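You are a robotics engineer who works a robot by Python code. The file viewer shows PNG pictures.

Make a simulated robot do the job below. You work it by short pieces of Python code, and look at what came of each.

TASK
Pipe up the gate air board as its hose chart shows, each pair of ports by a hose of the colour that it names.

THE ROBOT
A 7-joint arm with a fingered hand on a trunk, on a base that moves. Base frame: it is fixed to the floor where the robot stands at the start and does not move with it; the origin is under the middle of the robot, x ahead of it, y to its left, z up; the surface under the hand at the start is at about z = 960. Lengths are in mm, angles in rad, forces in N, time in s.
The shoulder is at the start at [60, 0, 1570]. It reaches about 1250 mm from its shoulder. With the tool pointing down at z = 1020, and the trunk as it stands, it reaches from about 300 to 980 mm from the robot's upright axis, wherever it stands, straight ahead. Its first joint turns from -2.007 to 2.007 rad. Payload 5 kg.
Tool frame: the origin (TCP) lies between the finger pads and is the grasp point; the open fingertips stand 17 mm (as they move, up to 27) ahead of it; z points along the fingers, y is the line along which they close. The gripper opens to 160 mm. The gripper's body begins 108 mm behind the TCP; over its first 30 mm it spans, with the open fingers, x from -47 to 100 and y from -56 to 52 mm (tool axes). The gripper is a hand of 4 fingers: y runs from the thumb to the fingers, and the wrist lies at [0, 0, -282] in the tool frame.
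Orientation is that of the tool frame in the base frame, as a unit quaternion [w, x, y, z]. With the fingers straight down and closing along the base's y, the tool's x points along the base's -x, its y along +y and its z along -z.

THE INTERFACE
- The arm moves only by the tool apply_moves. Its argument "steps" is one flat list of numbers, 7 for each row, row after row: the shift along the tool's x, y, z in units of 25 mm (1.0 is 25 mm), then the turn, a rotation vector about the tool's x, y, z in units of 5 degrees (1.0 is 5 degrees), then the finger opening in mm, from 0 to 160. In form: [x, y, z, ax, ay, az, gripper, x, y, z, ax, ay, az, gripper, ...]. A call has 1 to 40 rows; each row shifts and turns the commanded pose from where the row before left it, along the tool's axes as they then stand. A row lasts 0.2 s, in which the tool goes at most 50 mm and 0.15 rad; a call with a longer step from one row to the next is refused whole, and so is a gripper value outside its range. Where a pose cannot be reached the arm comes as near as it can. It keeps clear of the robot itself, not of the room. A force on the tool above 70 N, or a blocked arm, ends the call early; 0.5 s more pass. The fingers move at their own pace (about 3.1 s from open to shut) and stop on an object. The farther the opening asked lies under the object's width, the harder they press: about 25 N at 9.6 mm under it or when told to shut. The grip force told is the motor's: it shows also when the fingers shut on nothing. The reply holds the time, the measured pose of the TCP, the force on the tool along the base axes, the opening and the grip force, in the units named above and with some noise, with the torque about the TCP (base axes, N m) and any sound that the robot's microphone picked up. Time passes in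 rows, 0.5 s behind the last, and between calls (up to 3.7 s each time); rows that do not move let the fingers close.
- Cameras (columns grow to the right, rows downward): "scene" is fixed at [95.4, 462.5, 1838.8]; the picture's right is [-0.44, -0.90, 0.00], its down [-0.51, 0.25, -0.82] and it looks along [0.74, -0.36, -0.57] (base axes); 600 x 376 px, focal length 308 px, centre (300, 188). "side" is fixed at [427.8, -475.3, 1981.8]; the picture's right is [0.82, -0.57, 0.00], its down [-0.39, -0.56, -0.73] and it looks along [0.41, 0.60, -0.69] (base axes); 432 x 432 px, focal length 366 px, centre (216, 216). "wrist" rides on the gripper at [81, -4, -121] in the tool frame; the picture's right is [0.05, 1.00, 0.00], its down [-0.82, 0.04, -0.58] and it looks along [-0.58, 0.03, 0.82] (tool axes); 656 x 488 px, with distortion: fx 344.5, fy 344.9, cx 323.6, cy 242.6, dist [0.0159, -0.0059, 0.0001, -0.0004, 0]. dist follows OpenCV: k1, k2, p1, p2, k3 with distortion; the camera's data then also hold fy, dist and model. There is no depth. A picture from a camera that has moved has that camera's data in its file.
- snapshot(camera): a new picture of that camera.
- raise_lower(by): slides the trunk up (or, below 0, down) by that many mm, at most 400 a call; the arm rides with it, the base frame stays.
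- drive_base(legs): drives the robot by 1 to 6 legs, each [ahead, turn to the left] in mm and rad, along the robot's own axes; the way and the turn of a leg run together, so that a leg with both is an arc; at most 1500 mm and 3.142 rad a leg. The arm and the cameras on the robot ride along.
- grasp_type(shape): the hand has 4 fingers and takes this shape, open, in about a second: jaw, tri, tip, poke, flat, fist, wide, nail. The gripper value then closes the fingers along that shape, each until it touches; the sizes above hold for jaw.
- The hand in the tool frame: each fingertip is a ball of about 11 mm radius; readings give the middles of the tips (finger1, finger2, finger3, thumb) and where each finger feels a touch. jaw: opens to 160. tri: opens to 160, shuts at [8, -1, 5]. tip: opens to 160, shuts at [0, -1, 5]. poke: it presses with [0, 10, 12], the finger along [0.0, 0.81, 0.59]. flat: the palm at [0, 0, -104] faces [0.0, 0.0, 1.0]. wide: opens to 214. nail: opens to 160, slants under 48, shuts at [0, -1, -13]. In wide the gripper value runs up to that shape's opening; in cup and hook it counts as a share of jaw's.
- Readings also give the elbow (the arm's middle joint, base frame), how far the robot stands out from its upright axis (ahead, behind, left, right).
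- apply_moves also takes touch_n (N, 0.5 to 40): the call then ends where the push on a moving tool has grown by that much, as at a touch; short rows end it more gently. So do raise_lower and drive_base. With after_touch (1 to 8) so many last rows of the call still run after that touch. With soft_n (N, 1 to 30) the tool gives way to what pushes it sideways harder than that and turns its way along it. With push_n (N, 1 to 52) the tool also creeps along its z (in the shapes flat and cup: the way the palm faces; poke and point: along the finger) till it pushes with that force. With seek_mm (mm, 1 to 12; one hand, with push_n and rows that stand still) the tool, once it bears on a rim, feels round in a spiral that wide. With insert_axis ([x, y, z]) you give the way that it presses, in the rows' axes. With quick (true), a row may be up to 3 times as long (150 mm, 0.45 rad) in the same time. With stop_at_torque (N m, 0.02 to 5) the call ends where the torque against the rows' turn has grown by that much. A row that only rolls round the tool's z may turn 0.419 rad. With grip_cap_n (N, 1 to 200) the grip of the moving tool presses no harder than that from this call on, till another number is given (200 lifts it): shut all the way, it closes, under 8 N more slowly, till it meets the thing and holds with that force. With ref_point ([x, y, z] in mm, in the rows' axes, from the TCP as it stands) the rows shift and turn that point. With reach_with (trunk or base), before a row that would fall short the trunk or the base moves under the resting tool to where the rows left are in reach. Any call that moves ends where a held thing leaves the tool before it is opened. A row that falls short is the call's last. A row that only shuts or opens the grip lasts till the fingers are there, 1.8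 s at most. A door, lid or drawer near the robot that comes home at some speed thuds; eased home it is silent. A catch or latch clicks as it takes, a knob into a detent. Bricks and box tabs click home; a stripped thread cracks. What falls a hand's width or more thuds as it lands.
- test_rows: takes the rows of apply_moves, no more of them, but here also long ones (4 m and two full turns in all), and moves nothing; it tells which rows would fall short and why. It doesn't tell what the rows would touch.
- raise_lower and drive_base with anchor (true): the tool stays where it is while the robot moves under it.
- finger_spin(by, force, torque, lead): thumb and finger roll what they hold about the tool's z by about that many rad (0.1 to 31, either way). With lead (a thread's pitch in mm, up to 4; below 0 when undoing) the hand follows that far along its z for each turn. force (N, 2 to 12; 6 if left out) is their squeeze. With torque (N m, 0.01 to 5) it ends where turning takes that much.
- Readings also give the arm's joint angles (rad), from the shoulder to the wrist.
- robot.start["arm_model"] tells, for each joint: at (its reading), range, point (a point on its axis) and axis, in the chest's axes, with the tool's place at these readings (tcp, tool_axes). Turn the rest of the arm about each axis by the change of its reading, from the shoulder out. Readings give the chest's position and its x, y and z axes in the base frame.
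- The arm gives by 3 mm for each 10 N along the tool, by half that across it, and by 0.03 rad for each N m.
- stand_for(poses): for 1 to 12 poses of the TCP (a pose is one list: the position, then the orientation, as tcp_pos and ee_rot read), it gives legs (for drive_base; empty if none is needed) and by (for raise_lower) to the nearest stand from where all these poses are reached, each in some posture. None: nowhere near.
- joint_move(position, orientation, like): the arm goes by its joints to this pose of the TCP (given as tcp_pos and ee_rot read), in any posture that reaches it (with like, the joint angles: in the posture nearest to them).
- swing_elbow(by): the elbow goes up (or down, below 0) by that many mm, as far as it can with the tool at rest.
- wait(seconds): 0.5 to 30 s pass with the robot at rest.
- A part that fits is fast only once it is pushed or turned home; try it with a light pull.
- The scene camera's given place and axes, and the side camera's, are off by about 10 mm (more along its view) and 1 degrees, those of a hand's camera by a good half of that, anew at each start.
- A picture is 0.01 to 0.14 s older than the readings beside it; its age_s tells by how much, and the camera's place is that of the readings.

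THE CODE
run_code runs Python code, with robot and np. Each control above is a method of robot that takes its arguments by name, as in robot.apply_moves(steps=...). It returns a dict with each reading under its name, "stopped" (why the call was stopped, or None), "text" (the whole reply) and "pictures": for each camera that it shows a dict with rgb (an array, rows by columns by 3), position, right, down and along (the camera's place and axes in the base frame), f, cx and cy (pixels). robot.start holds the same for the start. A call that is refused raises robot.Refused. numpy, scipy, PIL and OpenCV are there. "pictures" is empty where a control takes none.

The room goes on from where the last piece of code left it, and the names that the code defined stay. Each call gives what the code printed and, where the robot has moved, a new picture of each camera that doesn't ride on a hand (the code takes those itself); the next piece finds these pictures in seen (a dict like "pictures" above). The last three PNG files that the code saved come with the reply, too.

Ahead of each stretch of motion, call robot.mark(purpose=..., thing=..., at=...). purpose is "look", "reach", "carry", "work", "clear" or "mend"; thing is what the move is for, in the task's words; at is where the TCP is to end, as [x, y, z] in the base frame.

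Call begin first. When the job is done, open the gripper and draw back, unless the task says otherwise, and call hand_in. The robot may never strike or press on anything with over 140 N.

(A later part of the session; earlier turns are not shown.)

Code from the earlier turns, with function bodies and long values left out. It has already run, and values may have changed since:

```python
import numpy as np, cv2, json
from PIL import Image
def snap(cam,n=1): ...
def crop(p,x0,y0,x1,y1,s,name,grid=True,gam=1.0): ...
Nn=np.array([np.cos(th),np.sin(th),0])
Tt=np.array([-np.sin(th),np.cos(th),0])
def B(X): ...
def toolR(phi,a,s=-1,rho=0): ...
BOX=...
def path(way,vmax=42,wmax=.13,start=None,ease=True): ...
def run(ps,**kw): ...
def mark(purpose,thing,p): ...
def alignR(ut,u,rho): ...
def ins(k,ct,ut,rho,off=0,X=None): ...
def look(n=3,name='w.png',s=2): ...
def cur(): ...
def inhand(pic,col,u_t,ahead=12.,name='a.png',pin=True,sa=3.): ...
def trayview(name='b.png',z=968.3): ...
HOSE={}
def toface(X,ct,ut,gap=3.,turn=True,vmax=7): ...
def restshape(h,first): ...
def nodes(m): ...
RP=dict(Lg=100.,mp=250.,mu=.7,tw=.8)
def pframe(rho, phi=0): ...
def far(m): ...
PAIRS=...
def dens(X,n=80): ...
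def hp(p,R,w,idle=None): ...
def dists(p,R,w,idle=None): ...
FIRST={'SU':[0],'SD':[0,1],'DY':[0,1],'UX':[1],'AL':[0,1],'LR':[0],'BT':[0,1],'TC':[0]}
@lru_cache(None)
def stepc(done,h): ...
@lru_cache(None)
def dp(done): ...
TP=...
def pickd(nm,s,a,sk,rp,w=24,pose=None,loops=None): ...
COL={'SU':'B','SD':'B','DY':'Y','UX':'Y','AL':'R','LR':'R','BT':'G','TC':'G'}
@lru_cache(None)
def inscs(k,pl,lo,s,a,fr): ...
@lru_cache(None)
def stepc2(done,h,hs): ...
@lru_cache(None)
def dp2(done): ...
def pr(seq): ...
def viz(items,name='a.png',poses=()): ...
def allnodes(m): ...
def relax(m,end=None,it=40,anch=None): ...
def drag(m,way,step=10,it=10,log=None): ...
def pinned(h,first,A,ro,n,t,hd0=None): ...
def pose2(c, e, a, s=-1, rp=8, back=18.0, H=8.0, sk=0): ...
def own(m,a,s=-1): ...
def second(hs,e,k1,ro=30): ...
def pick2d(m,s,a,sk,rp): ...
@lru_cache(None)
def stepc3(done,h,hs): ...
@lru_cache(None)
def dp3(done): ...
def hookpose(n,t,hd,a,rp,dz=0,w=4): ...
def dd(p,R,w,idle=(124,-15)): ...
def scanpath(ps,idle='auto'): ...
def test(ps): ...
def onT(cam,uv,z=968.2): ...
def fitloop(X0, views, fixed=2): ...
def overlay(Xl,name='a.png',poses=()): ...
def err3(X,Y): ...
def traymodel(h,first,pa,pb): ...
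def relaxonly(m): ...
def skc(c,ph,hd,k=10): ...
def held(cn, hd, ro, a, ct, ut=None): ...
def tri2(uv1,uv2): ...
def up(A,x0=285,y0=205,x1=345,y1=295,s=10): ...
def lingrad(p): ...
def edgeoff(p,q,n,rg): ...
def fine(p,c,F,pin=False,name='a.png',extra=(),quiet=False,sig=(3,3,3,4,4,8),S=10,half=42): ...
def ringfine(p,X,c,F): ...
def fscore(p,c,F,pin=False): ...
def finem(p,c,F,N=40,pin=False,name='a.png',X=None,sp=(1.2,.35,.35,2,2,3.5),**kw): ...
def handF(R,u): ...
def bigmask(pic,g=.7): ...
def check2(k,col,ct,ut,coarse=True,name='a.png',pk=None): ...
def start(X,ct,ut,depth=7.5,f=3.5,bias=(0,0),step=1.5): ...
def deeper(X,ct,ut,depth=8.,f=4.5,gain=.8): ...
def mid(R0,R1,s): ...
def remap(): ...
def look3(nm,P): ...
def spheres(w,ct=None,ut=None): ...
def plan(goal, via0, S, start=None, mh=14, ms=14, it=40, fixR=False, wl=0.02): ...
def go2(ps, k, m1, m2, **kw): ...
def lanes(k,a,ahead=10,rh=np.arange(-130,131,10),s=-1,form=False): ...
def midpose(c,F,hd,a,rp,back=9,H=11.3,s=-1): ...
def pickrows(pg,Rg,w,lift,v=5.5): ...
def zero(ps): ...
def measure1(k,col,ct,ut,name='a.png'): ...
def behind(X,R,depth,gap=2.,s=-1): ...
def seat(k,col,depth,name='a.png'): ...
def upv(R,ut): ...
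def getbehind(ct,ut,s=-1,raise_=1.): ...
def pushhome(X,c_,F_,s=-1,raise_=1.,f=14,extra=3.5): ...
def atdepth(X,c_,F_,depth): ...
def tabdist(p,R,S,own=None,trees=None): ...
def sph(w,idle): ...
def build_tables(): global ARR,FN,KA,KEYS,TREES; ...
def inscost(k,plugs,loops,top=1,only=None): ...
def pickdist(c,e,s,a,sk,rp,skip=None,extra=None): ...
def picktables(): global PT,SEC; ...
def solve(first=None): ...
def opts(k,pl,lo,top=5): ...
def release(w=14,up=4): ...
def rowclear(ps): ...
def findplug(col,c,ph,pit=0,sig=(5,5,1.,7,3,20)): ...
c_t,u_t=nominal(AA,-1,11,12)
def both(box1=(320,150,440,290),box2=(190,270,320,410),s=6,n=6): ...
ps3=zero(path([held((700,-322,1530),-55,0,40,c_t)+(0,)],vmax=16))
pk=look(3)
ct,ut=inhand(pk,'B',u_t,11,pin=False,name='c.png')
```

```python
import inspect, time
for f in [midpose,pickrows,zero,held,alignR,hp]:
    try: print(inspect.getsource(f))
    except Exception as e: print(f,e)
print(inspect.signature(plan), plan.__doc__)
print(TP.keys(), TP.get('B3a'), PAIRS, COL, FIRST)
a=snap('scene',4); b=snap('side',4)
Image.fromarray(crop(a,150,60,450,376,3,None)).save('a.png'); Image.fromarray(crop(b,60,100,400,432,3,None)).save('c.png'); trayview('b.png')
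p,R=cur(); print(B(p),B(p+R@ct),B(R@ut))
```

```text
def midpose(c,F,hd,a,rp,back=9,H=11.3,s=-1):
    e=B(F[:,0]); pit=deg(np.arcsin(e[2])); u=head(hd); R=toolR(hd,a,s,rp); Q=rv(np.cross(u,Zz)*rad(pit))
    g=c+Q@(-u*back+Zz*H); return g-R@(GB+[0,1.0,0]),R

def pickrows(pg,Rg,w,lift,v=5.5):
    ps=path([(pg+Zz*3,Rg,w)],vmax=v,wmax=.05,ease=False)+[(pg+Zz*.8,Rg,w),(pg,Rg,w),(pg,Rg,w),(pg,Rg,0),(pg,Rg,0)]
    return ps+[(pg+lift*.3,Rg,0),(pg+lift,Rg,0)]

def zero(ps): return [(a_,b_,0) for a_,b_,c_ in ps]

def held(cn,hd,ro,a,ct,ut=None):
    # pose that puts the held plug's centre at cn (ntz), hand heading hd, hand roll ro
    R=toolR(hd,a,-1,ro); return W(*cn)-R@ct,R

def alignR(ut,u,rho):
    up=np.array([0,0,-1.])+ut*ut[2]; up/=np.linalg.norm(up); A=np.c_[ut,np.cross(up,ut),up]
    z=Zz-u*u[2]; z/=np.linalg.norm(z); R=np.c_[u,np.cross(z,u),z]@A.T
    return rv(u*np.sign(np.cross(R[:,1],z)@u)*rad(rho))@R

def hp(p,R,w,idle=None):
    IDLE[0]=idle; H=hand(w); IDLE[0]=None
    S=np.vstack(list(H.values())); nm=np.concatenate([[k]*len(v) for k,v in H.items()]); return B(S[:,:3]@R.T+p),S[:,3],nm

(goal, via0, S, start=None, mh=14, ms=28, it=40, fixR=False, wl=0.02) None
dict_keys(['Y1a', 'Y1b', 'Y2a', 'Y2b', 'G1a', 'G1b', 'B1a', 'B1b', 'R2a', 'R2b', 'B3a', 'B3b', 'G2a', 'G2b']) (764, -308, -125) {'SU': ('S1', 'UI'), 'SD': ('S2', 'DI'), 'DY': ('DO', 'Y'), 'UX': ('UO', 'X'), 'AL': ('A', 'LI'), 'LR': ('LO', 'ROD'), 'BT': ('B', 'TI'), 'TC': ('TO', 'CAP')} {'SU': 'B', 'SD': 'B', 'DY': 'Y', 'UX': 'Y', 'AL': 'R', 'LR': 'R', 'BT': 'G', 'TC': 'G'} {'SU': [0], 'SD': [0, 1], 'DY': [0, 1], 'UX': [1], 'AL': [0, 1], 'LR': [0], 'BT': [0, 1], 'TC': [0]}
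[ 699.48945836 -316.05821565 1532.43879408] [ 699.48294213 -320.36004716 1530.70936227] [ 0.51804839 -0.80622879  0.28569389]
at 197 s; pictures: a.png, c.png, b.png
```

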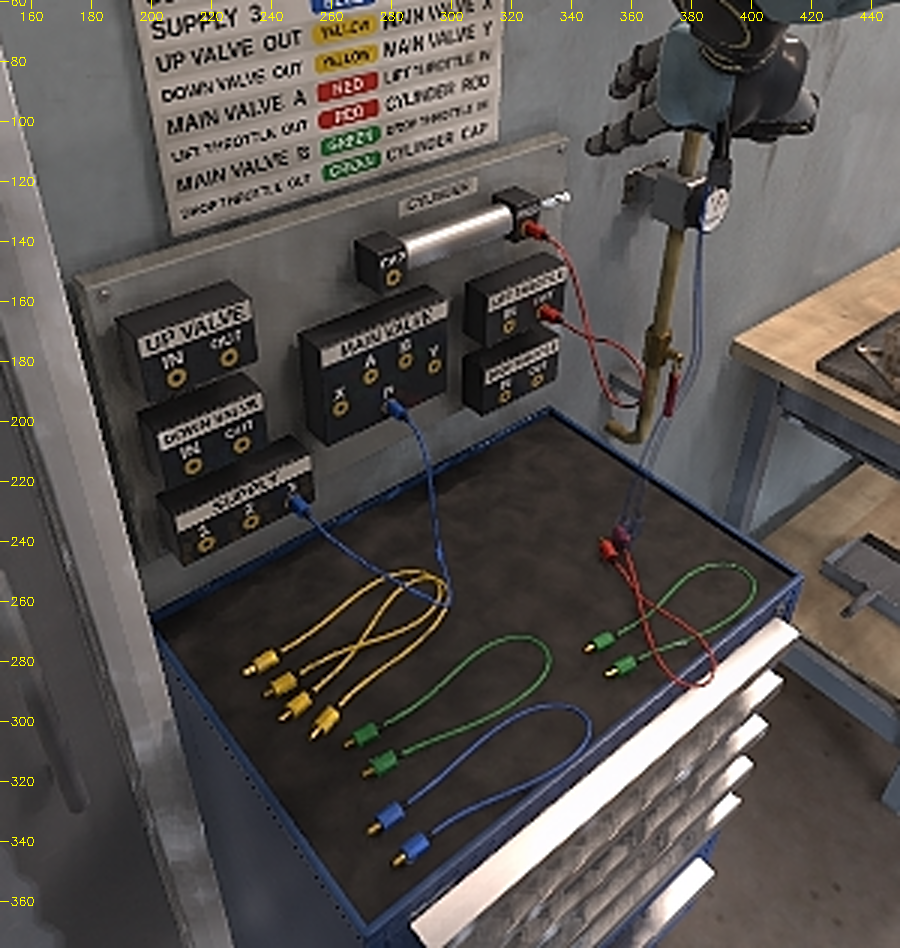

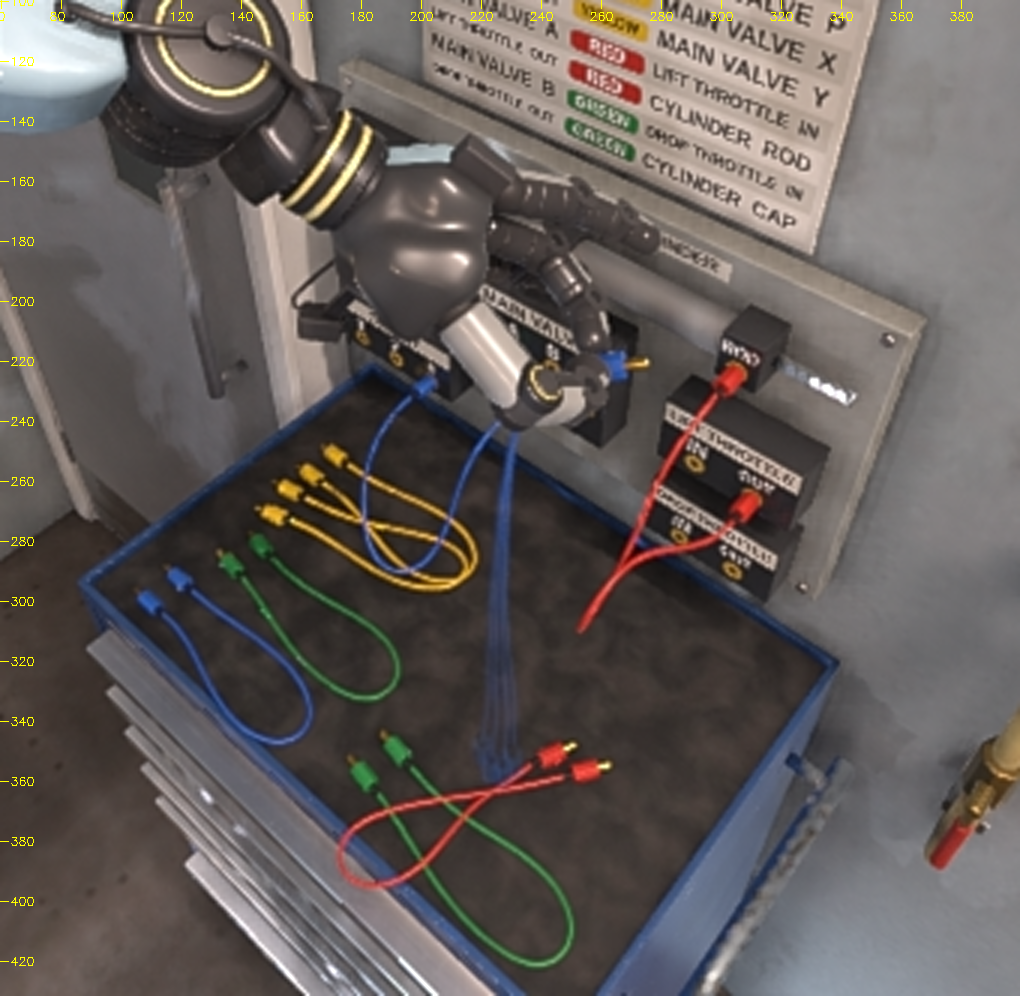

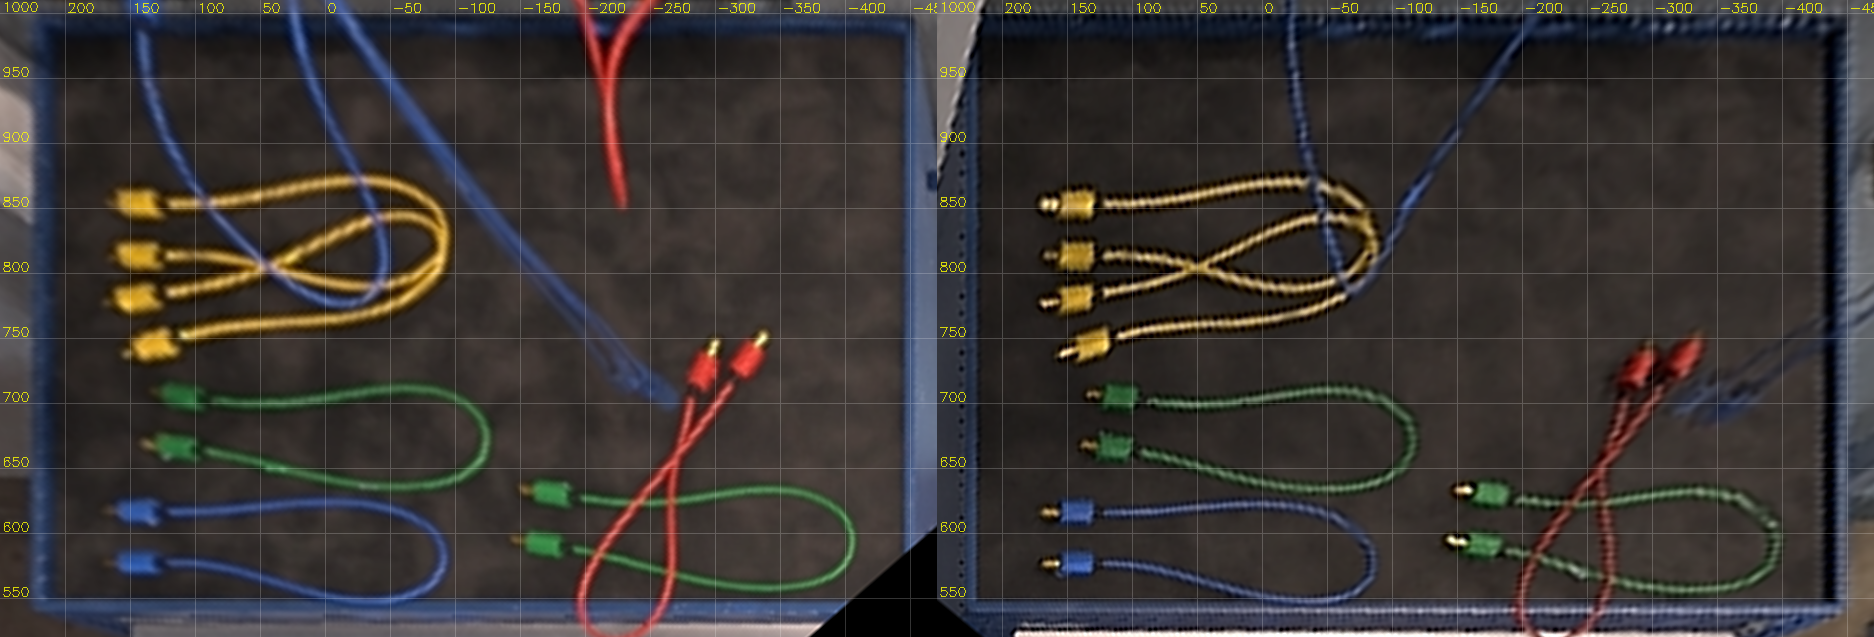

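```python
print(RP)
lanes('S2',56,10); lanes('DI',56,10); lanes('DI',56,18); lanes('DI',50,18)
print(BOX)
```

```text
{'Lg': 118, 'mp': 220, 'mu': 0.8, 'tw': 0.8}
S2 a 56 two -130:-25(wrist-rimL) -120:4(f3-tray) -110:0(f3-tray) -100:-1(f3-tray) -90:3(f1-tray) -80:4(f1-tray) -70:5 -60:7 -50:12 -40:8 -30:3(f3-SUP) -20:0(f3-SUP) -10:2(f1-frame) 0:0(f1-frame)[6 th-SP] 10:-6(f3-SUP)[-1 th-SP] 20:-12(f3-SUP)[-9 th-SP] 30:-11(th-plugS3)[-13 th-SP] 40:-10(th-plugS3)[-4 th-SP] 50:-7(f3-DOWN)[5 th-SP] 60:-12(f3-DOWN)[8 th-SP] 70:-14(f3-DOWN)[1 body-SP] 80:-16(f3-DOWN)[-9 body-SP] 90:-15(f3-DOWN)[-10 body-SP] 100:-10(f3-DOWN)[-14 body-SP] 110:4(f3-DOWN)[-22 wrist-SP] 120:-28(wrist-tray)[-44 wrist-SP] 130:-62(wrist-tray)[-23 wrist-SP]
DI a 56 two -130:-19(f3-SUP) -120:-19(f3-SUP) -110:-19(f3-SUP) -100:-19(f3-SUP) -90:-19(f3-SUP) -80:-18(f3-frame) -70:-23(f3-frame) -60:-23(f3-frame) -50:-23(f3-frame) -40:-23(f3-frame) -30:-23(f3-frame) -20:-25(f3-jamb) -10:-26(f3-jamb) 0:-22(f3-jamb) 10:-15(f1-frame) 20:-15(f1-frame) 30:-15(f1-frame) 40:-8(f1-frame) 50:-5(f1-frame) 60:-12(f3-UP) 70:-13(f3-UP) 80:-15(f3-UP) 90:-14(f3-UP) 100:-11(f3-UP) 110:-6(f3-UP) 120:-5(f3-UP)[-3 body-SP] 130:-10(f3-DOWN)[-33 wrist-SP]
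DI a 56 two -130:-11(f3-SUP) -120:-11(f3-SUP) -110:-11(f3-SUP) -100:-11(f3-SUP) -90:-11(f3-SUP) -80:-15(f3-frame) -70:-18(f3-frame) -60:-23(f3-frame) -50:-24(f3-frame) -40:-24(f3-frame) -30:-24(f3-frame) -20:-24(f3-frame) -10:-22(f3-jamb) 0:-22(f3-jamb) 10:-14(f3-jamb) 20:-9(f1-frame) 30:-9(f1-frame) 40:-9(f1-frame) 50:1(f1-frame) 60:-5(f3-UP) 70:-8(f3-UP) 80:-11(f3-UP) 90:-11(f3-UP) 100:-11(f3-UP) 110:-4(f3-UP) 120:2(f3-UP)[-1 body-SP] 130:-3(f3-DOWN)[-29 wrist-SP]
DI a 50 two -130:-11(f3-SUP) -120:-11(f3-SUP) -110:-11(f3-SUP) -100:-11(f3-SUP) -90:-11(f3-SUP) -80:-10(f3-frame) -70:-15(f3-frame) -60:-22(f3-frame) -50:-22(f3-frame) -40:-23(f3-frame) -30:-23(f3-frame) -20:-22(f3-frame) -10:-22(f3-frame) 0:-19(f3-jamb) 10:-14(f3-frame) 20:-11(f1-frame) 30:-11(f1-frame) 40:-9(f1-frame) 50:-1(f1-frame) 60:-7(f3-UP) 70:-9(f3-UP) 80:-11(f3-UP) 90:-11(f3-UP) 100:-10(f3-UP) 110:-2(f3-UP) 120:3(f3-UP)[8 body-SP] 130:-5(f3-DOWN)[-10 wrist-SP]
{'UP': (np.float64(927.0628840250915), 975, 68, 185, 1308, 1382), 'DOWN': (np.float64(927.0628840250915), 975, 68, 185, 1197, 1271), 'SUP': (np.float64(927.0628840250915), 975, 18, 186, 1088, 1161), 'MAIN': (np.float64(927.0628840250915), 975, -182, -4, 1159, 1291), 'CAPb': (np.float64(927.0628840250915), 975, -123, -86, 1332, 1378), 'RODb': (np.float64(927.0628840250915), 975, -324, -287, 1332, 1378), 'CYL': (932, 968, -285, -121, 1340, 1375), 'rod': (943, 957, -390, -322, 1350, 1364), 'LIFT': (np.float64(927.0628840250915), 975, -384, -246, 1197, 1271), 'DROP': (np.float64(927.0628840250915), 975, -384, -246, 1087, 1160), 'board': (972, 1000, -415, 208, 1065, 1424), 'wall': (998, 1100, -1500, 1500, 0, 2500), 'frame': (879, 901, 243, 303, 0, 2200), 'door': (895, 1000, 303, 1200, 0, 2200), 'rimB': (988, 998, -450, 228, 900, 969.0), 'rimF': (541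, 550, -450, 228, 900, 969.0), 'rimL': (541, 998, 216, 228, 900, 969.0), 'rimR': (541, 998, -450, -438, 900, 969.0), 'tray': (541, 998, -450, 228, 100, 960.0), 'jamb': (900, 1000, 274, 330, 0, 2200), 'gauge': (875, 998, -665, -570, 1245, 1345), 'pipe': (915, 998, -640, -595, 850, 2200), 'cock': (870, 998, -645, -585, 930, 1090), 'handle': (826, 900, 352, 395, 920, 1290)}
at 197 s; pictures: none, as the robot has not moved
```

```python
import copy
p,R=cur(); c0=B(p+R@ct); u0=B(R@ut)
def PF(R):
    # plug frame (ntz) for rod model from hand rotation
    u=R@ut; y=R[:,1]; y=y-u*(y@u); y/=np.linalg.norm(y); x=-u; 
    F=np.c_[B(x),B(y),np.cross(B(x),B(y))]
    return F if (toolR(0,56)[:,1]@Tt)<0 else F@np.diag([1,-1,-1])
print(PF(toolR(0,56)).round(2), pframe(0).round(2))
mh=restshape('B3','b'); T=pframe(0)@mh['R'][0].T; mh['R']=T@mh['R']; mh['x0']=np.array([700,-320,968.])
mh=drag(mh,[(c0,PF(R))],step=25,it=8)
for _ in range(4): relax(mh,None,20,allnodes(mh))
print(far(mh)); print(nodes(mh).round()[::3])
pc=snap('scene',1); pd_=snap('side',1)
overlay([nodes(mh)])
```

```text
[[-1.   -0.03 -0.01]
 [ 0.03 -1.    0.  ]
 [-0.01 -0.    1.  ]] [[-1.  0.  0.]
 [ 0. -1.  0.]
 [ 0.  0.  1.]]
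(array([ 687., -250., 1093.]), 17, -79)
[[ 699. -320. 1531.]
 [ 675. -284. 1501.]
 [ 659. -272. 1453.]
 [ 640. -273. 1404.]
 [ 618. -278. 1358.]
 [ 614. -275. 1307.]
 [ 638. -265. 1261.]
 [ 660. -258. 1214.]
 [ 673. -254. 1164.]
 [ 683. -251. 1113.]]
at 202 s; pictures: a.png
```

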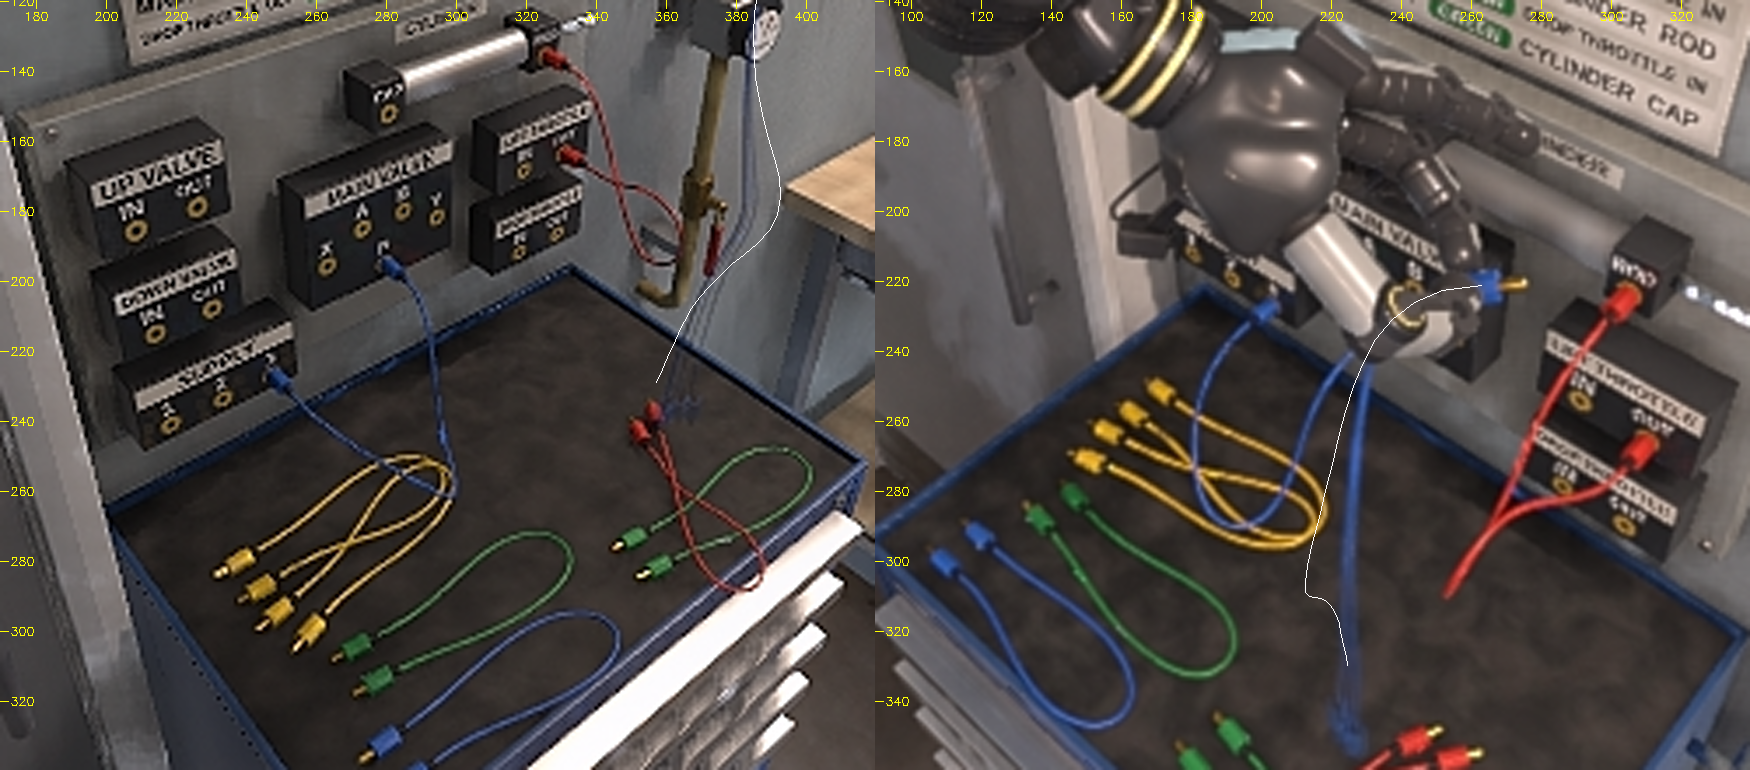

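```python
print(tri2((363,236),(228,350)))
res={}
pS2,RS2=ins('S2',ct,ut,-50,40)
pS2b,_=ins('S2',ct,ut,-50,0)
def carry(land,midp,hdl=-45):
    A=held((land[0],land[1],1452),hdl,-5,48,ct); Bq=held(midp,-15,-25,56,ct)
    return [A,Bq,(pS2,RS2),(pS2b,RS2)]
items=[]
t0=time.time()
for Lg,mp in((90,220),):
    RP.update(Lg=Lg,mp=mp)
    m0=copy.deepcopy(mh)
    for _ in range(4): relax(m0,None,20,allnodes(m0))
    print(Lg,mp,far(m0))
    for land,midp,col in(((810,-260),(720,-90,1290),(255,80,80)),((860,-240),(720,-100,1290),(80,255,80)),((770,-270),(700,-80,1290),(80,160,255))):
        m=copy.deepcopy(m0); way=[(B(p_+R_@ct),PF(R_)) for p_,R_ in carry(land,midp)]
        m=drag(m,way,step=18,it=8); print(land,midp,far(m),own(m,52),round(time.time()-t0)); items.append((nodes(m),col)); res[land]=m
viz(items+[(HOSE['SP'],(200,200,255)),(HOSE['LR'],(255,150,150))])
RP.update(Lg=118,mp=220)
```

```text
[ 672. -278. 1048.]
90 220 (array([ 682., -271., 1069.]), 29, -86)
(810, -260) (720, -90, 1290) (array([ 763., -192.,  968.]), -82, 3) (26, np.str_('cam')) 1
(860, -240) (720, -100, 1290) (array([ 808., -179.,  968.]), -68, 3) (26, np.str_('cam')) 1
(770, -270) (700, -80, 1290) (array([ 726., -199.,  968.]), -90, 3) (26, np.str_('cam')) 2
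at 202 s; pictures: a.png
```

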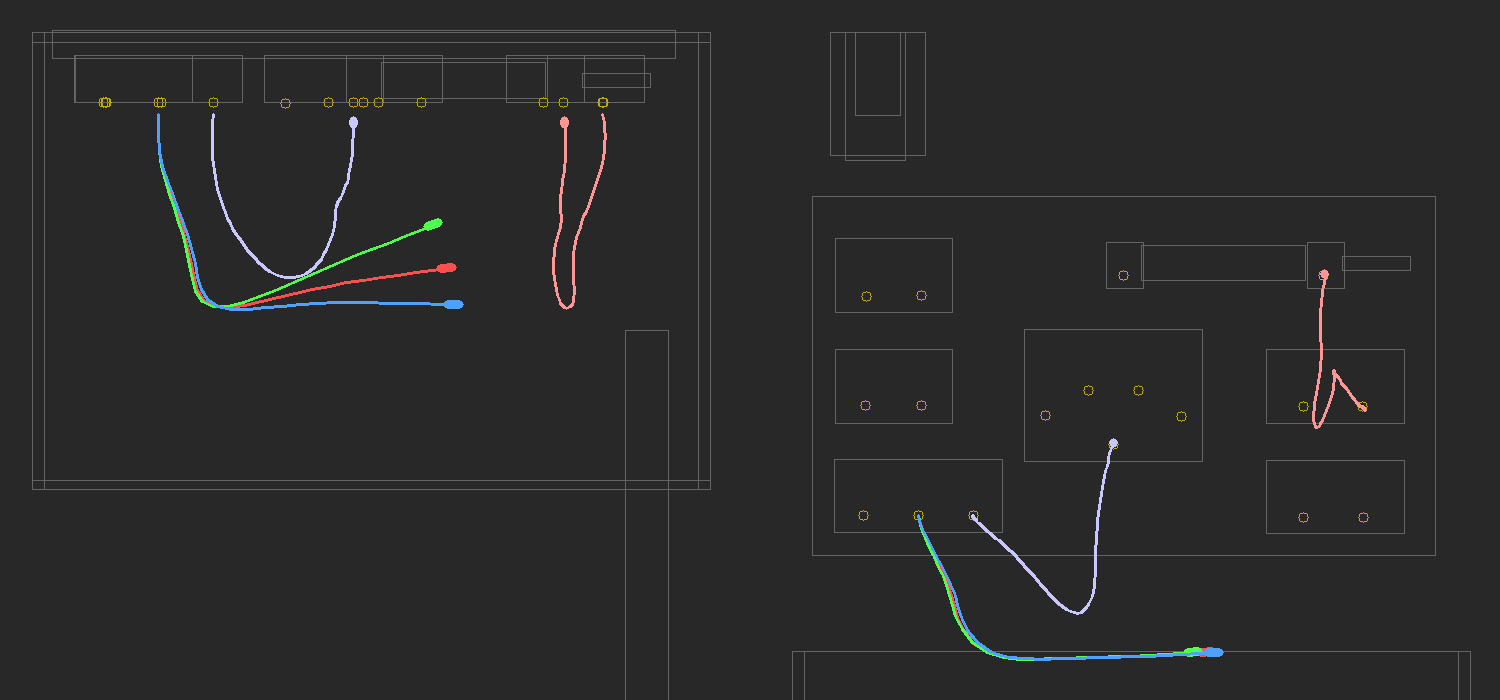

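```python
w_=carry((785,-268),(705,-85,1290))
ps=zero(path([(w_[0][0],w_[0][1],0),(w_[1][0],w_[1][1],0),(*held((770,70,1160),-3,-45,56,ct),0),(pS2,RS2,0)],vmax=30,wmax=.11))
test(ps); rowclear(ps)
print([B(x[0]+x[1]@ct).round().astype(int).tolist() for x in ps])
```

```text
26 rows [(31, 'f3', 'frame', 25), (41, 'f1', 'tray', 25), (46, 'nails', 'SP', 24), (56, 'f3', 'SUP', 23), (78, 'f3', 'CYL', 6), (79, 'f3', 'CAPb', 7)] 
  every row is in reach
fingertips at the last pose, as now bent (base frame): [[777.0, 354.0, 1009.0], [809.0, 321.0, 1099.0], [825.0, 383.0, 1035.0], [813.0, 304.0, 1124.0]]
[194, 182, 172, 159, 142, 138, 141, 147, 155, 167, 171, 169, 172, 162, 145, 128, 115, 109, 111, 98, 85, 72, 59, 47, 44, 44]
[[708, -315, 1523], [725, -305, 1507], [745, -292, 1489], [765, -280, 1471], [778, -266, 1452], [776, -247, 1434], [767, -227, 1415], [758, -206, 1397], [749, -185, 1378], [740, -164, 1360], [730, -143, 1342], [721, -122, 1323], [713, -101, 1305], [710, -80, 1286], [716, -59, 1268], [725, -38, 1250], [734, -16, 1232], [743, 5, 1214], [752, 27, 1196], [761, 48, 1178], [774, 66, 1161], [795, 77, 1147], [820, 85, 1134], [845, 93, 1120], [865, 99, 1110], [875, 102, 1104]]
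at 204 s; pictures: scene, side
```

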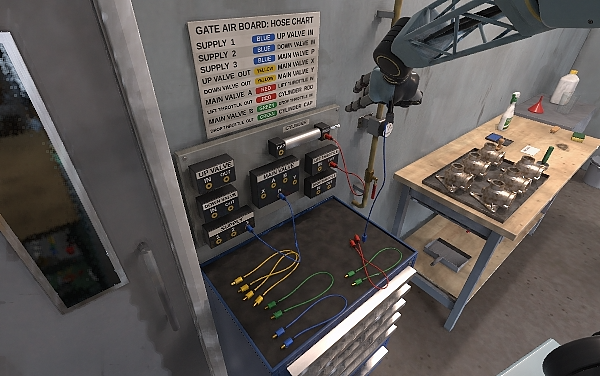

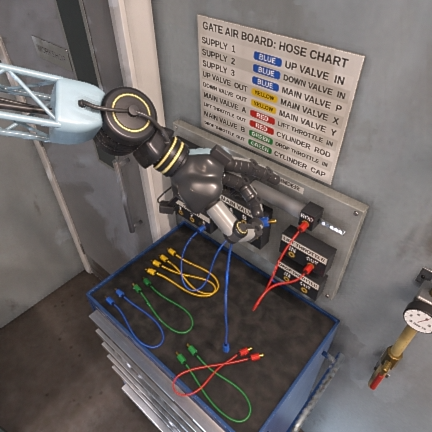

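```python
mark('carry','blue hose plug to SUPPLY 2',pS2)
r=run(ps,grip_cap_n=17)
if not r['stopped']:
    X,ct,ut=measure1('S2','B',ct,ut); trayview()
```

```text
t 210.0 stop None ntz [ 868.2  105.7 1102.5] F [ 0.5 -0.7  0. ] M [-0.01, -0.02, 0.02] w 5.2 gf 17.0 q [-1.197, 1.171, -0.805, 1.611, -0.648, 0.461, -0.696]
    fingertips: [[29.6, 107.4, -0.6], [0.4, 11.3, -10.4], [-29.7, 95.0, 3.8], [0.3, -19.8, -14.3]] | touch: [-, [2.8, 6.2, -2.0], -, [3.4, -10.1, -1.2]] | joints allow a turn about the tool's z of: [4.712, -2.618]
plug [ 869.5  102.1 1102.4] phi,pitch,roll [ -0.    1.3 -11.2] score 0.65 n 109 med 0.24 sd [0.4 0.  0.1 0.2 0.2 0.5]
in tool: c [ 0.8 -2.8  1.6] a -56.9 skew -3.4 roll 5.0 | ahead,below,side [ 7.2 12.   1.4] tip [-21.3  -4.4  16. ]
port S2 [ 927.7  101.9 1103.2] shift [ 0.6  0.3 -1. ] ['S1', 'X']
ring shift [-0.07  0.11] n 36 med 0.06
fine plug [ 869.4  102.3 1102.5] phi,pitch,roll [-0.4  1.5 -7.5] n 114 med 0.26 sd [0.3 0.  0.1 0.2 0.2 0.3]
in hand: a 56.8 skew -3.7 ahead 7.0 below 11.8
pin tip - port (n,t,z) [-31.9   0.3  -0.1] yaw,pitch -0.4 1.5
at 210 s; pictures: scene, side, w.png, a.png, b.png
```

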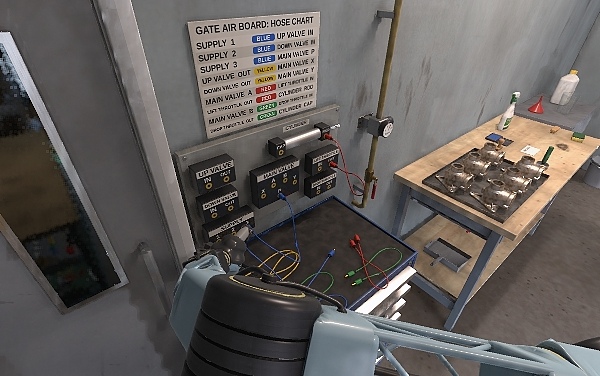

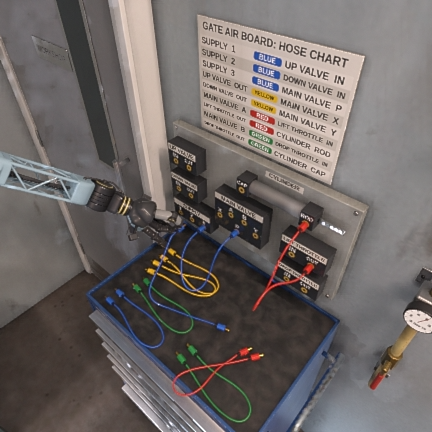

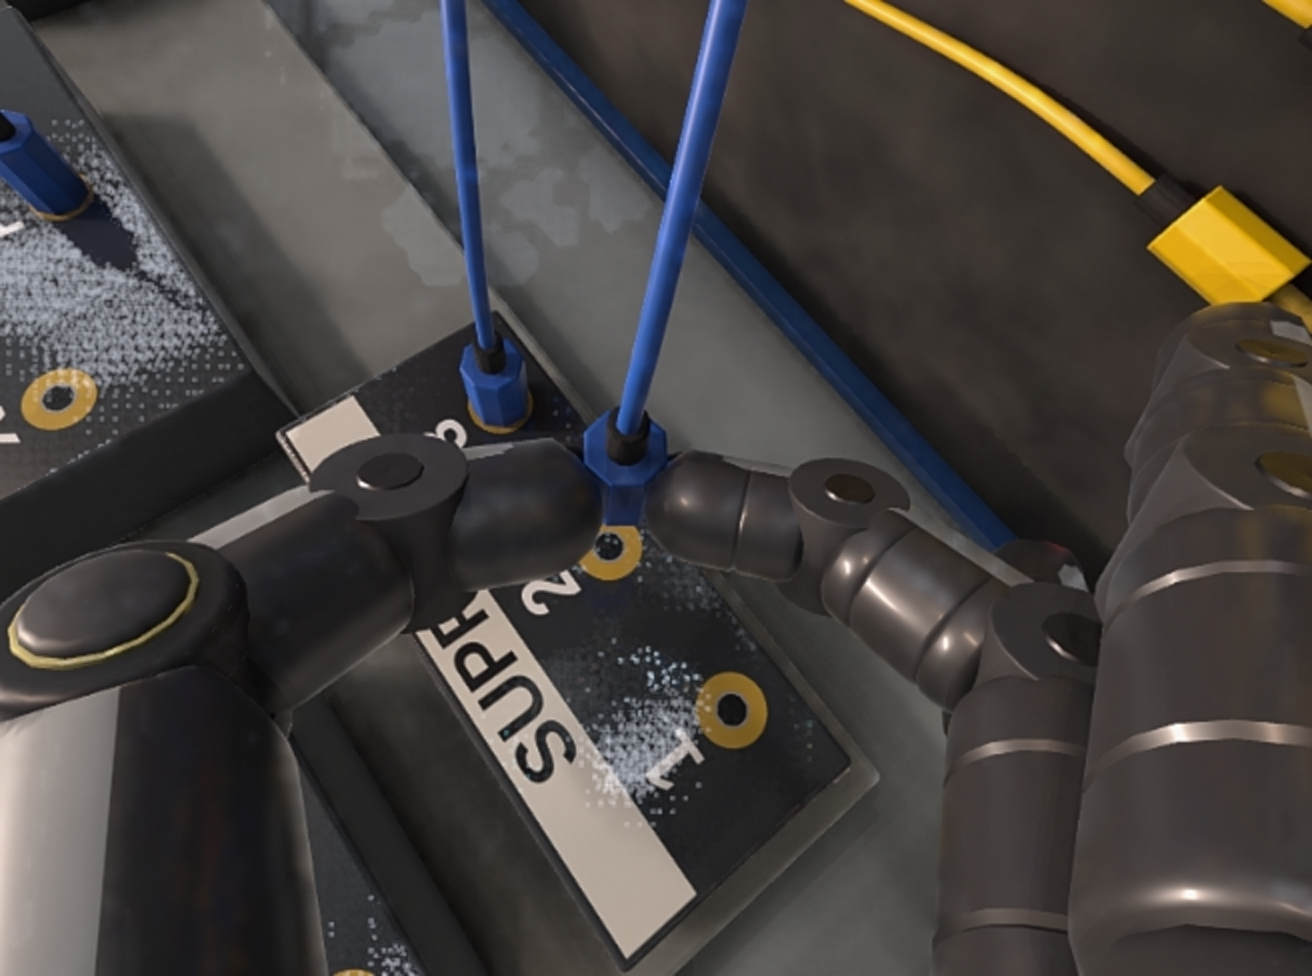

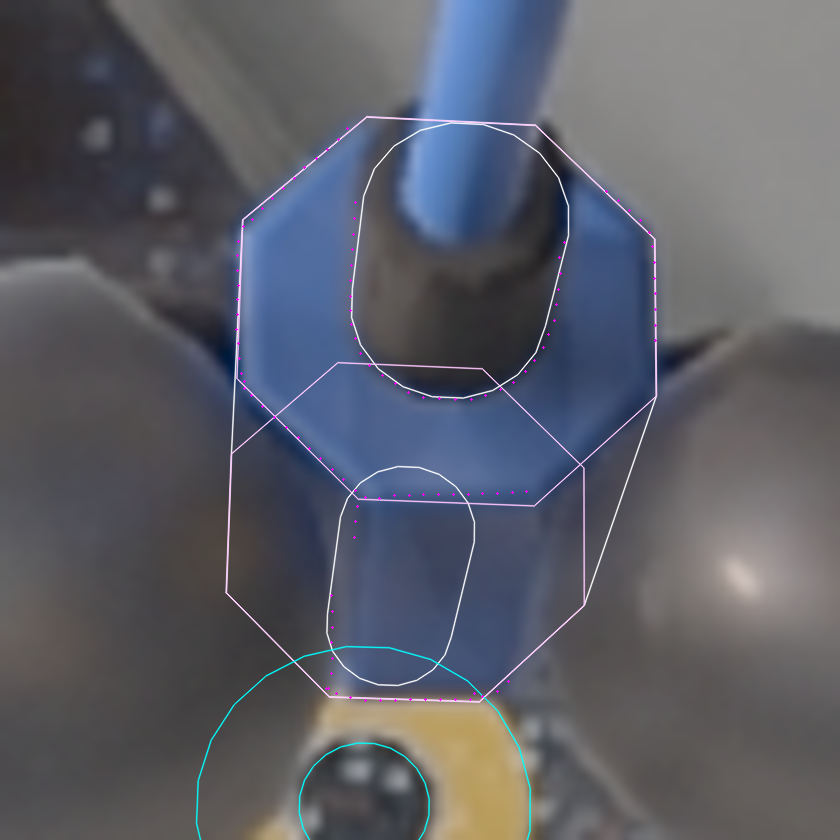

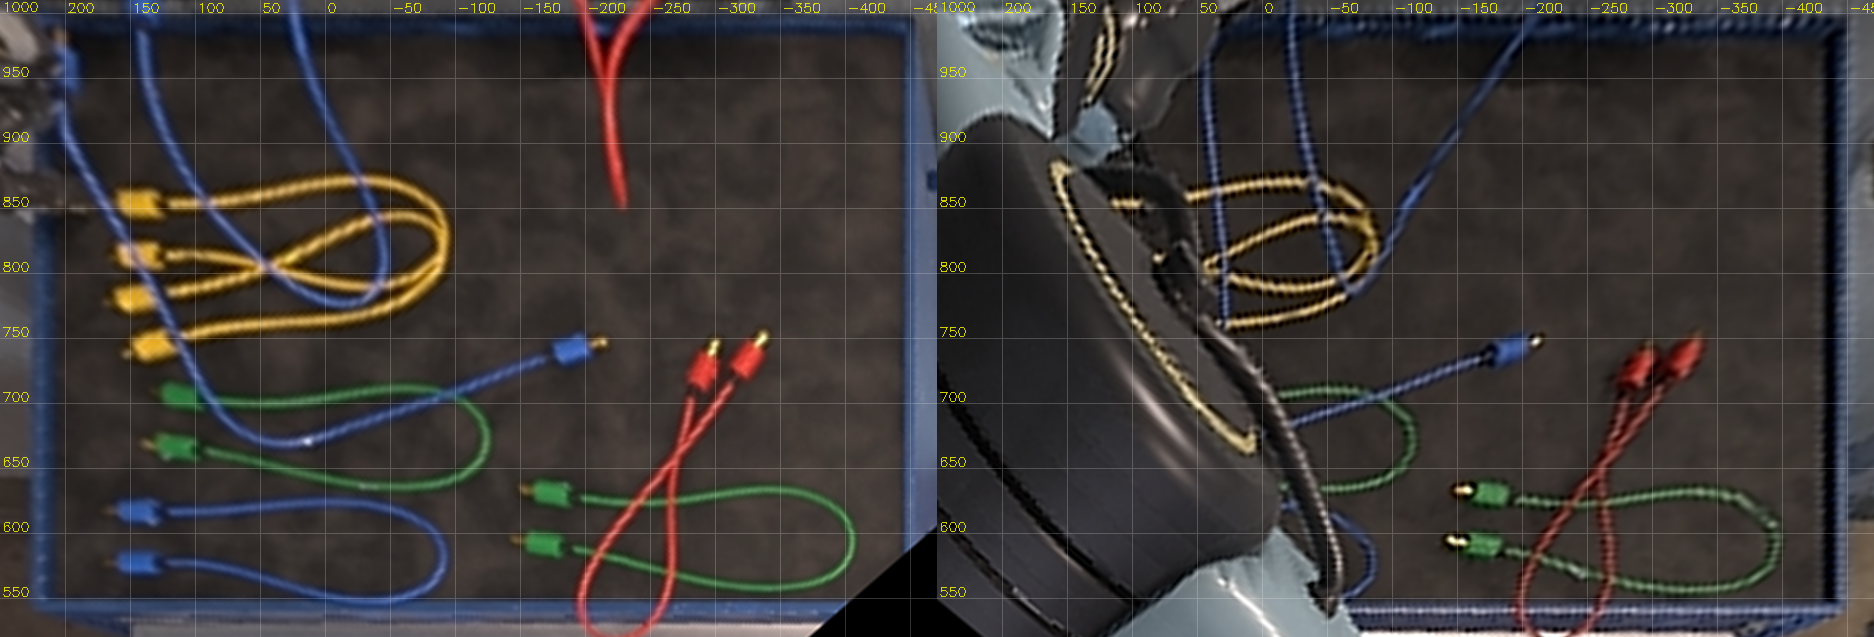

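```python
r=toface(X,ct,ut,gap=3.5)
X,ct,ut=check2('S2','B',ct,ut,coarse=False); print(dd(*cur(),10,None))
```

```text
t 211.7 stop None ntz [ 897.2  104.9 1102.5] F [-0.1  0.4 -0.3] M [-0.01, 0.0, 0.0] w 5.2 gf 17.1 q [-1.124, 1.166, -0.75, 1.522, -0.642, 0.51, -0.773]
    fingertips: [[29.6, 107.4, -0.6], [0.4, 11.3, -10.4], [-29.7, 95.0, 3.8], [0.3, -19.8, -14.3]] | touch: [-, [3.3, 5.4, -1.9], -, [1.9, -10.4, -2.5]] | joints allow a turn about the tool's z of: [4.887, -2.618]
port S2 [ 927.1  101.8 1104.4] shift [0.  0.2 0.2] ['S1']
ring shift [0.14 0.08] n 17 med 0.06
fine plug [ 897.8  102.8 1103.6] phi,pitch,roll [ 0.8 -0.8 -8.9] n 112 med 0.24 sd [0.3 0.  0.1 0.2 0.2 0.4]
in hand: a 57.0 skew -2.6 ahead 7.2 below 11.8
pin tip - port (n,t,z) [-2.9  1.2 -1.3] yaw,pitch 0.8 -0.8
([(17, 'body', 'frame'), (22, 'nails', 'SUP')], [(45, 'th', 'SP'), (386, 'th', 'LR')])
at 212 s; pictures: scene, side, a.png
```

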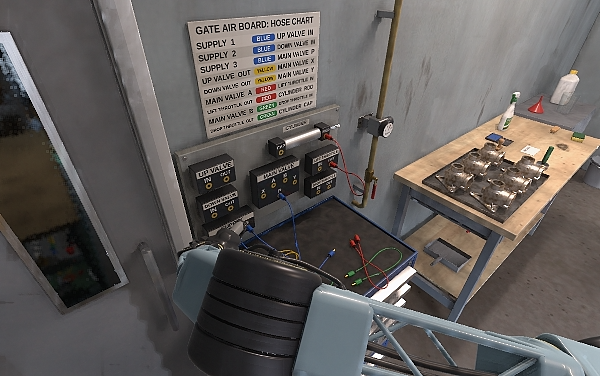

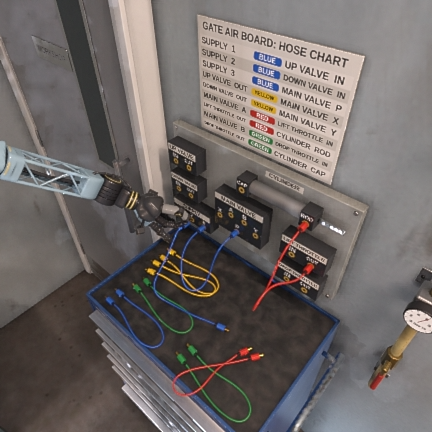

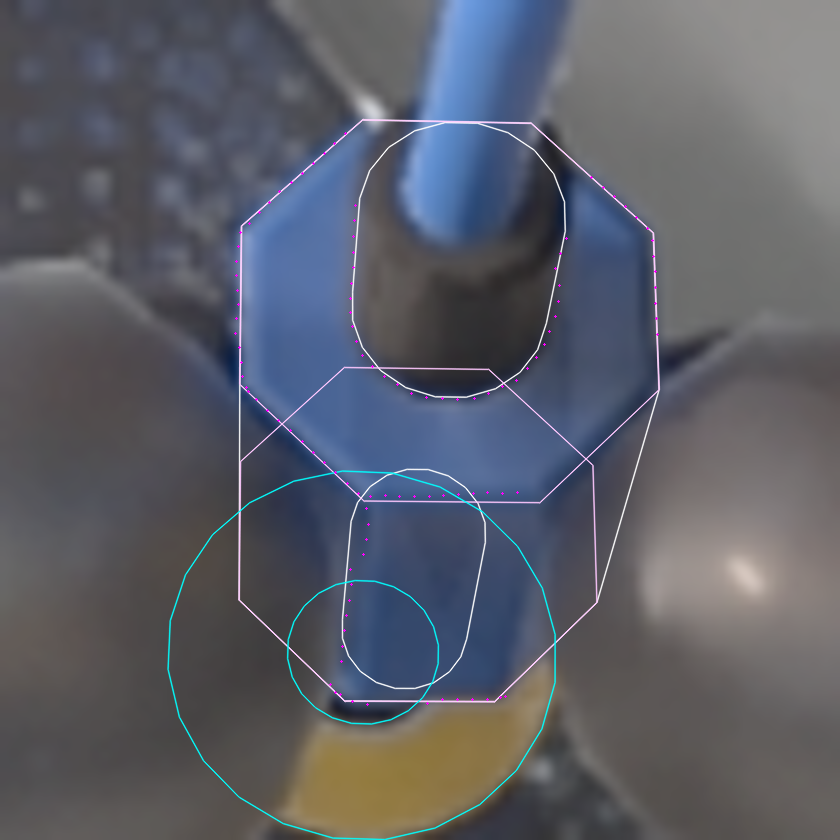

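```python
mark('work','blue plug into SUPPLY 2',cur()[0]+Nn*11)
start(X,ct,ut,depth=9.5,f=10)
X,ct,ut=check2('S2','B',ct,ut,coarse=False)
```

```text
t 213.9 stop None ntz [ 906.8  103.5 1105.1] F [-5.2 -1.3 -0.7] M [0.02, -0.01, -0.05] w 4.9 gf 17.4 q [-1.101, 1.169, -0.738, 1.489, -0.641, 0.525, -0.791]
    fingertips: [[29.6, 107.4, -0.6], [0.4, 11.3, -10.4], [-29.7, 95.0, 3.8], [0.3, -19.8, -14.3]] | touch: [-, [2.5, 4.4, -1.5], -, [1.8, -10.5, -1.8]] | joints allow a turn about the tool's z of: [4.887, -2.443]
depth about 6.5
port S2 [ 927.2  100.5 1105.1] shift [ 0.1 -1.1  0.9] ['S1']
ring shift [ 0.12 -0.04] n 12 med 0.04
fine plug [ 908.8  100.3 1105.5] phi,pitch,roll [ 0.5 -1.9 -9.5] n 112 med 0.16 sd [0.3 0.  0.1 0.2 0.2 0.4]
in hand: a 56.2 skew -2.0 ahead 7.7 below 12.0
pin tip - port (n,t,z) [ 8.  -0.1 -0.3] yaw,pitch 0.5 -1.9
at 214 s; pictures: scene, side, a.png
```

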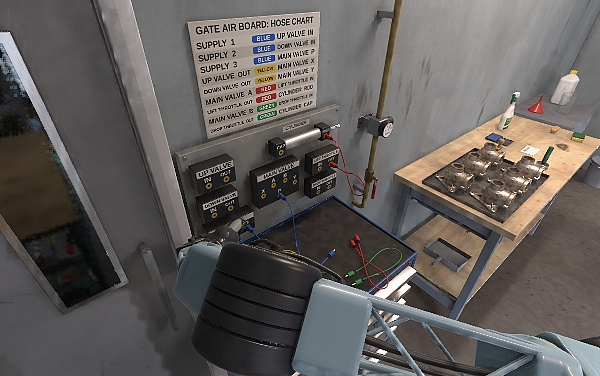

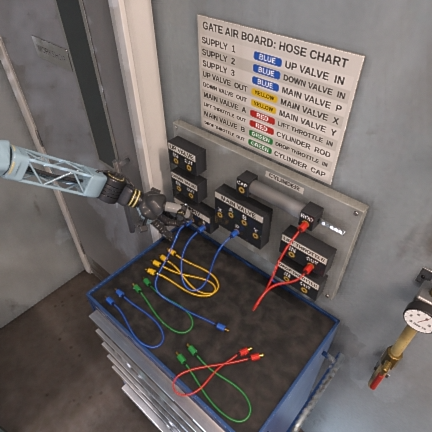

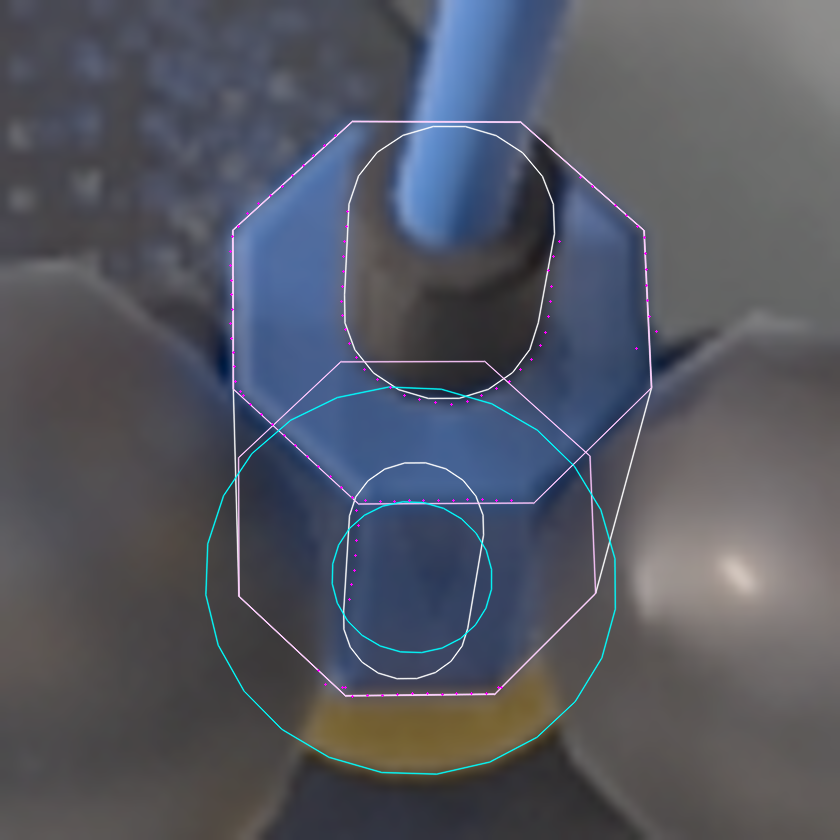

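```python
ps=getbehind(ct,ut); print(scanpath(ps))
r=run(ps,grip_cap_n=17)
X,c_,F_=seat('S2','B',6.8)
```

```text
shift [-21.2  -4.9  -1. ]
[(12, 'body', 'frame', 0), (12, 'nails', 'SUP', 0), (31, 'f1', 'tray', 3), (37, 'nails', 'SP', 3), (376, 'th', 'LR', 3)]
t 217.6 stop None ntz [ 888.2   98.3 1103.4] F [ 0.4 -1.   0.2] M [-0.01, -0.01, -0.01] w 5.6 gf 0.0 q [-1.138, 1.157, -0.763, 1.557, -0.653, 0.489, -0.757]
    fingertips: [[30.0, 125.4, -14.5], [-0.1, 13.1, -12.3], [-29.3, 124.1, -14.8], [-0.2, -16.0, -13.8]] | joints allow a turn about the tool's z of: [4.887, -2.618]
port S2 [ 927.1  101.1 1104.5] shift [ 0.1 -0.5  0.3] ['S1']
fine plug [ 909.5  100.7 1104.3] phi,pitch,roll [  1.1  -0.  -10.4] n 61 med 0.07 sd [0.8 0.1 0.2 0.2 0.2 0.4]
tip-port [ 8.8  0.1 -0.2] back face in tool [-8.1 -0.   3.6] pinch y -0.1
at 218 s; pictures: scene, side, w.png, a.png
```

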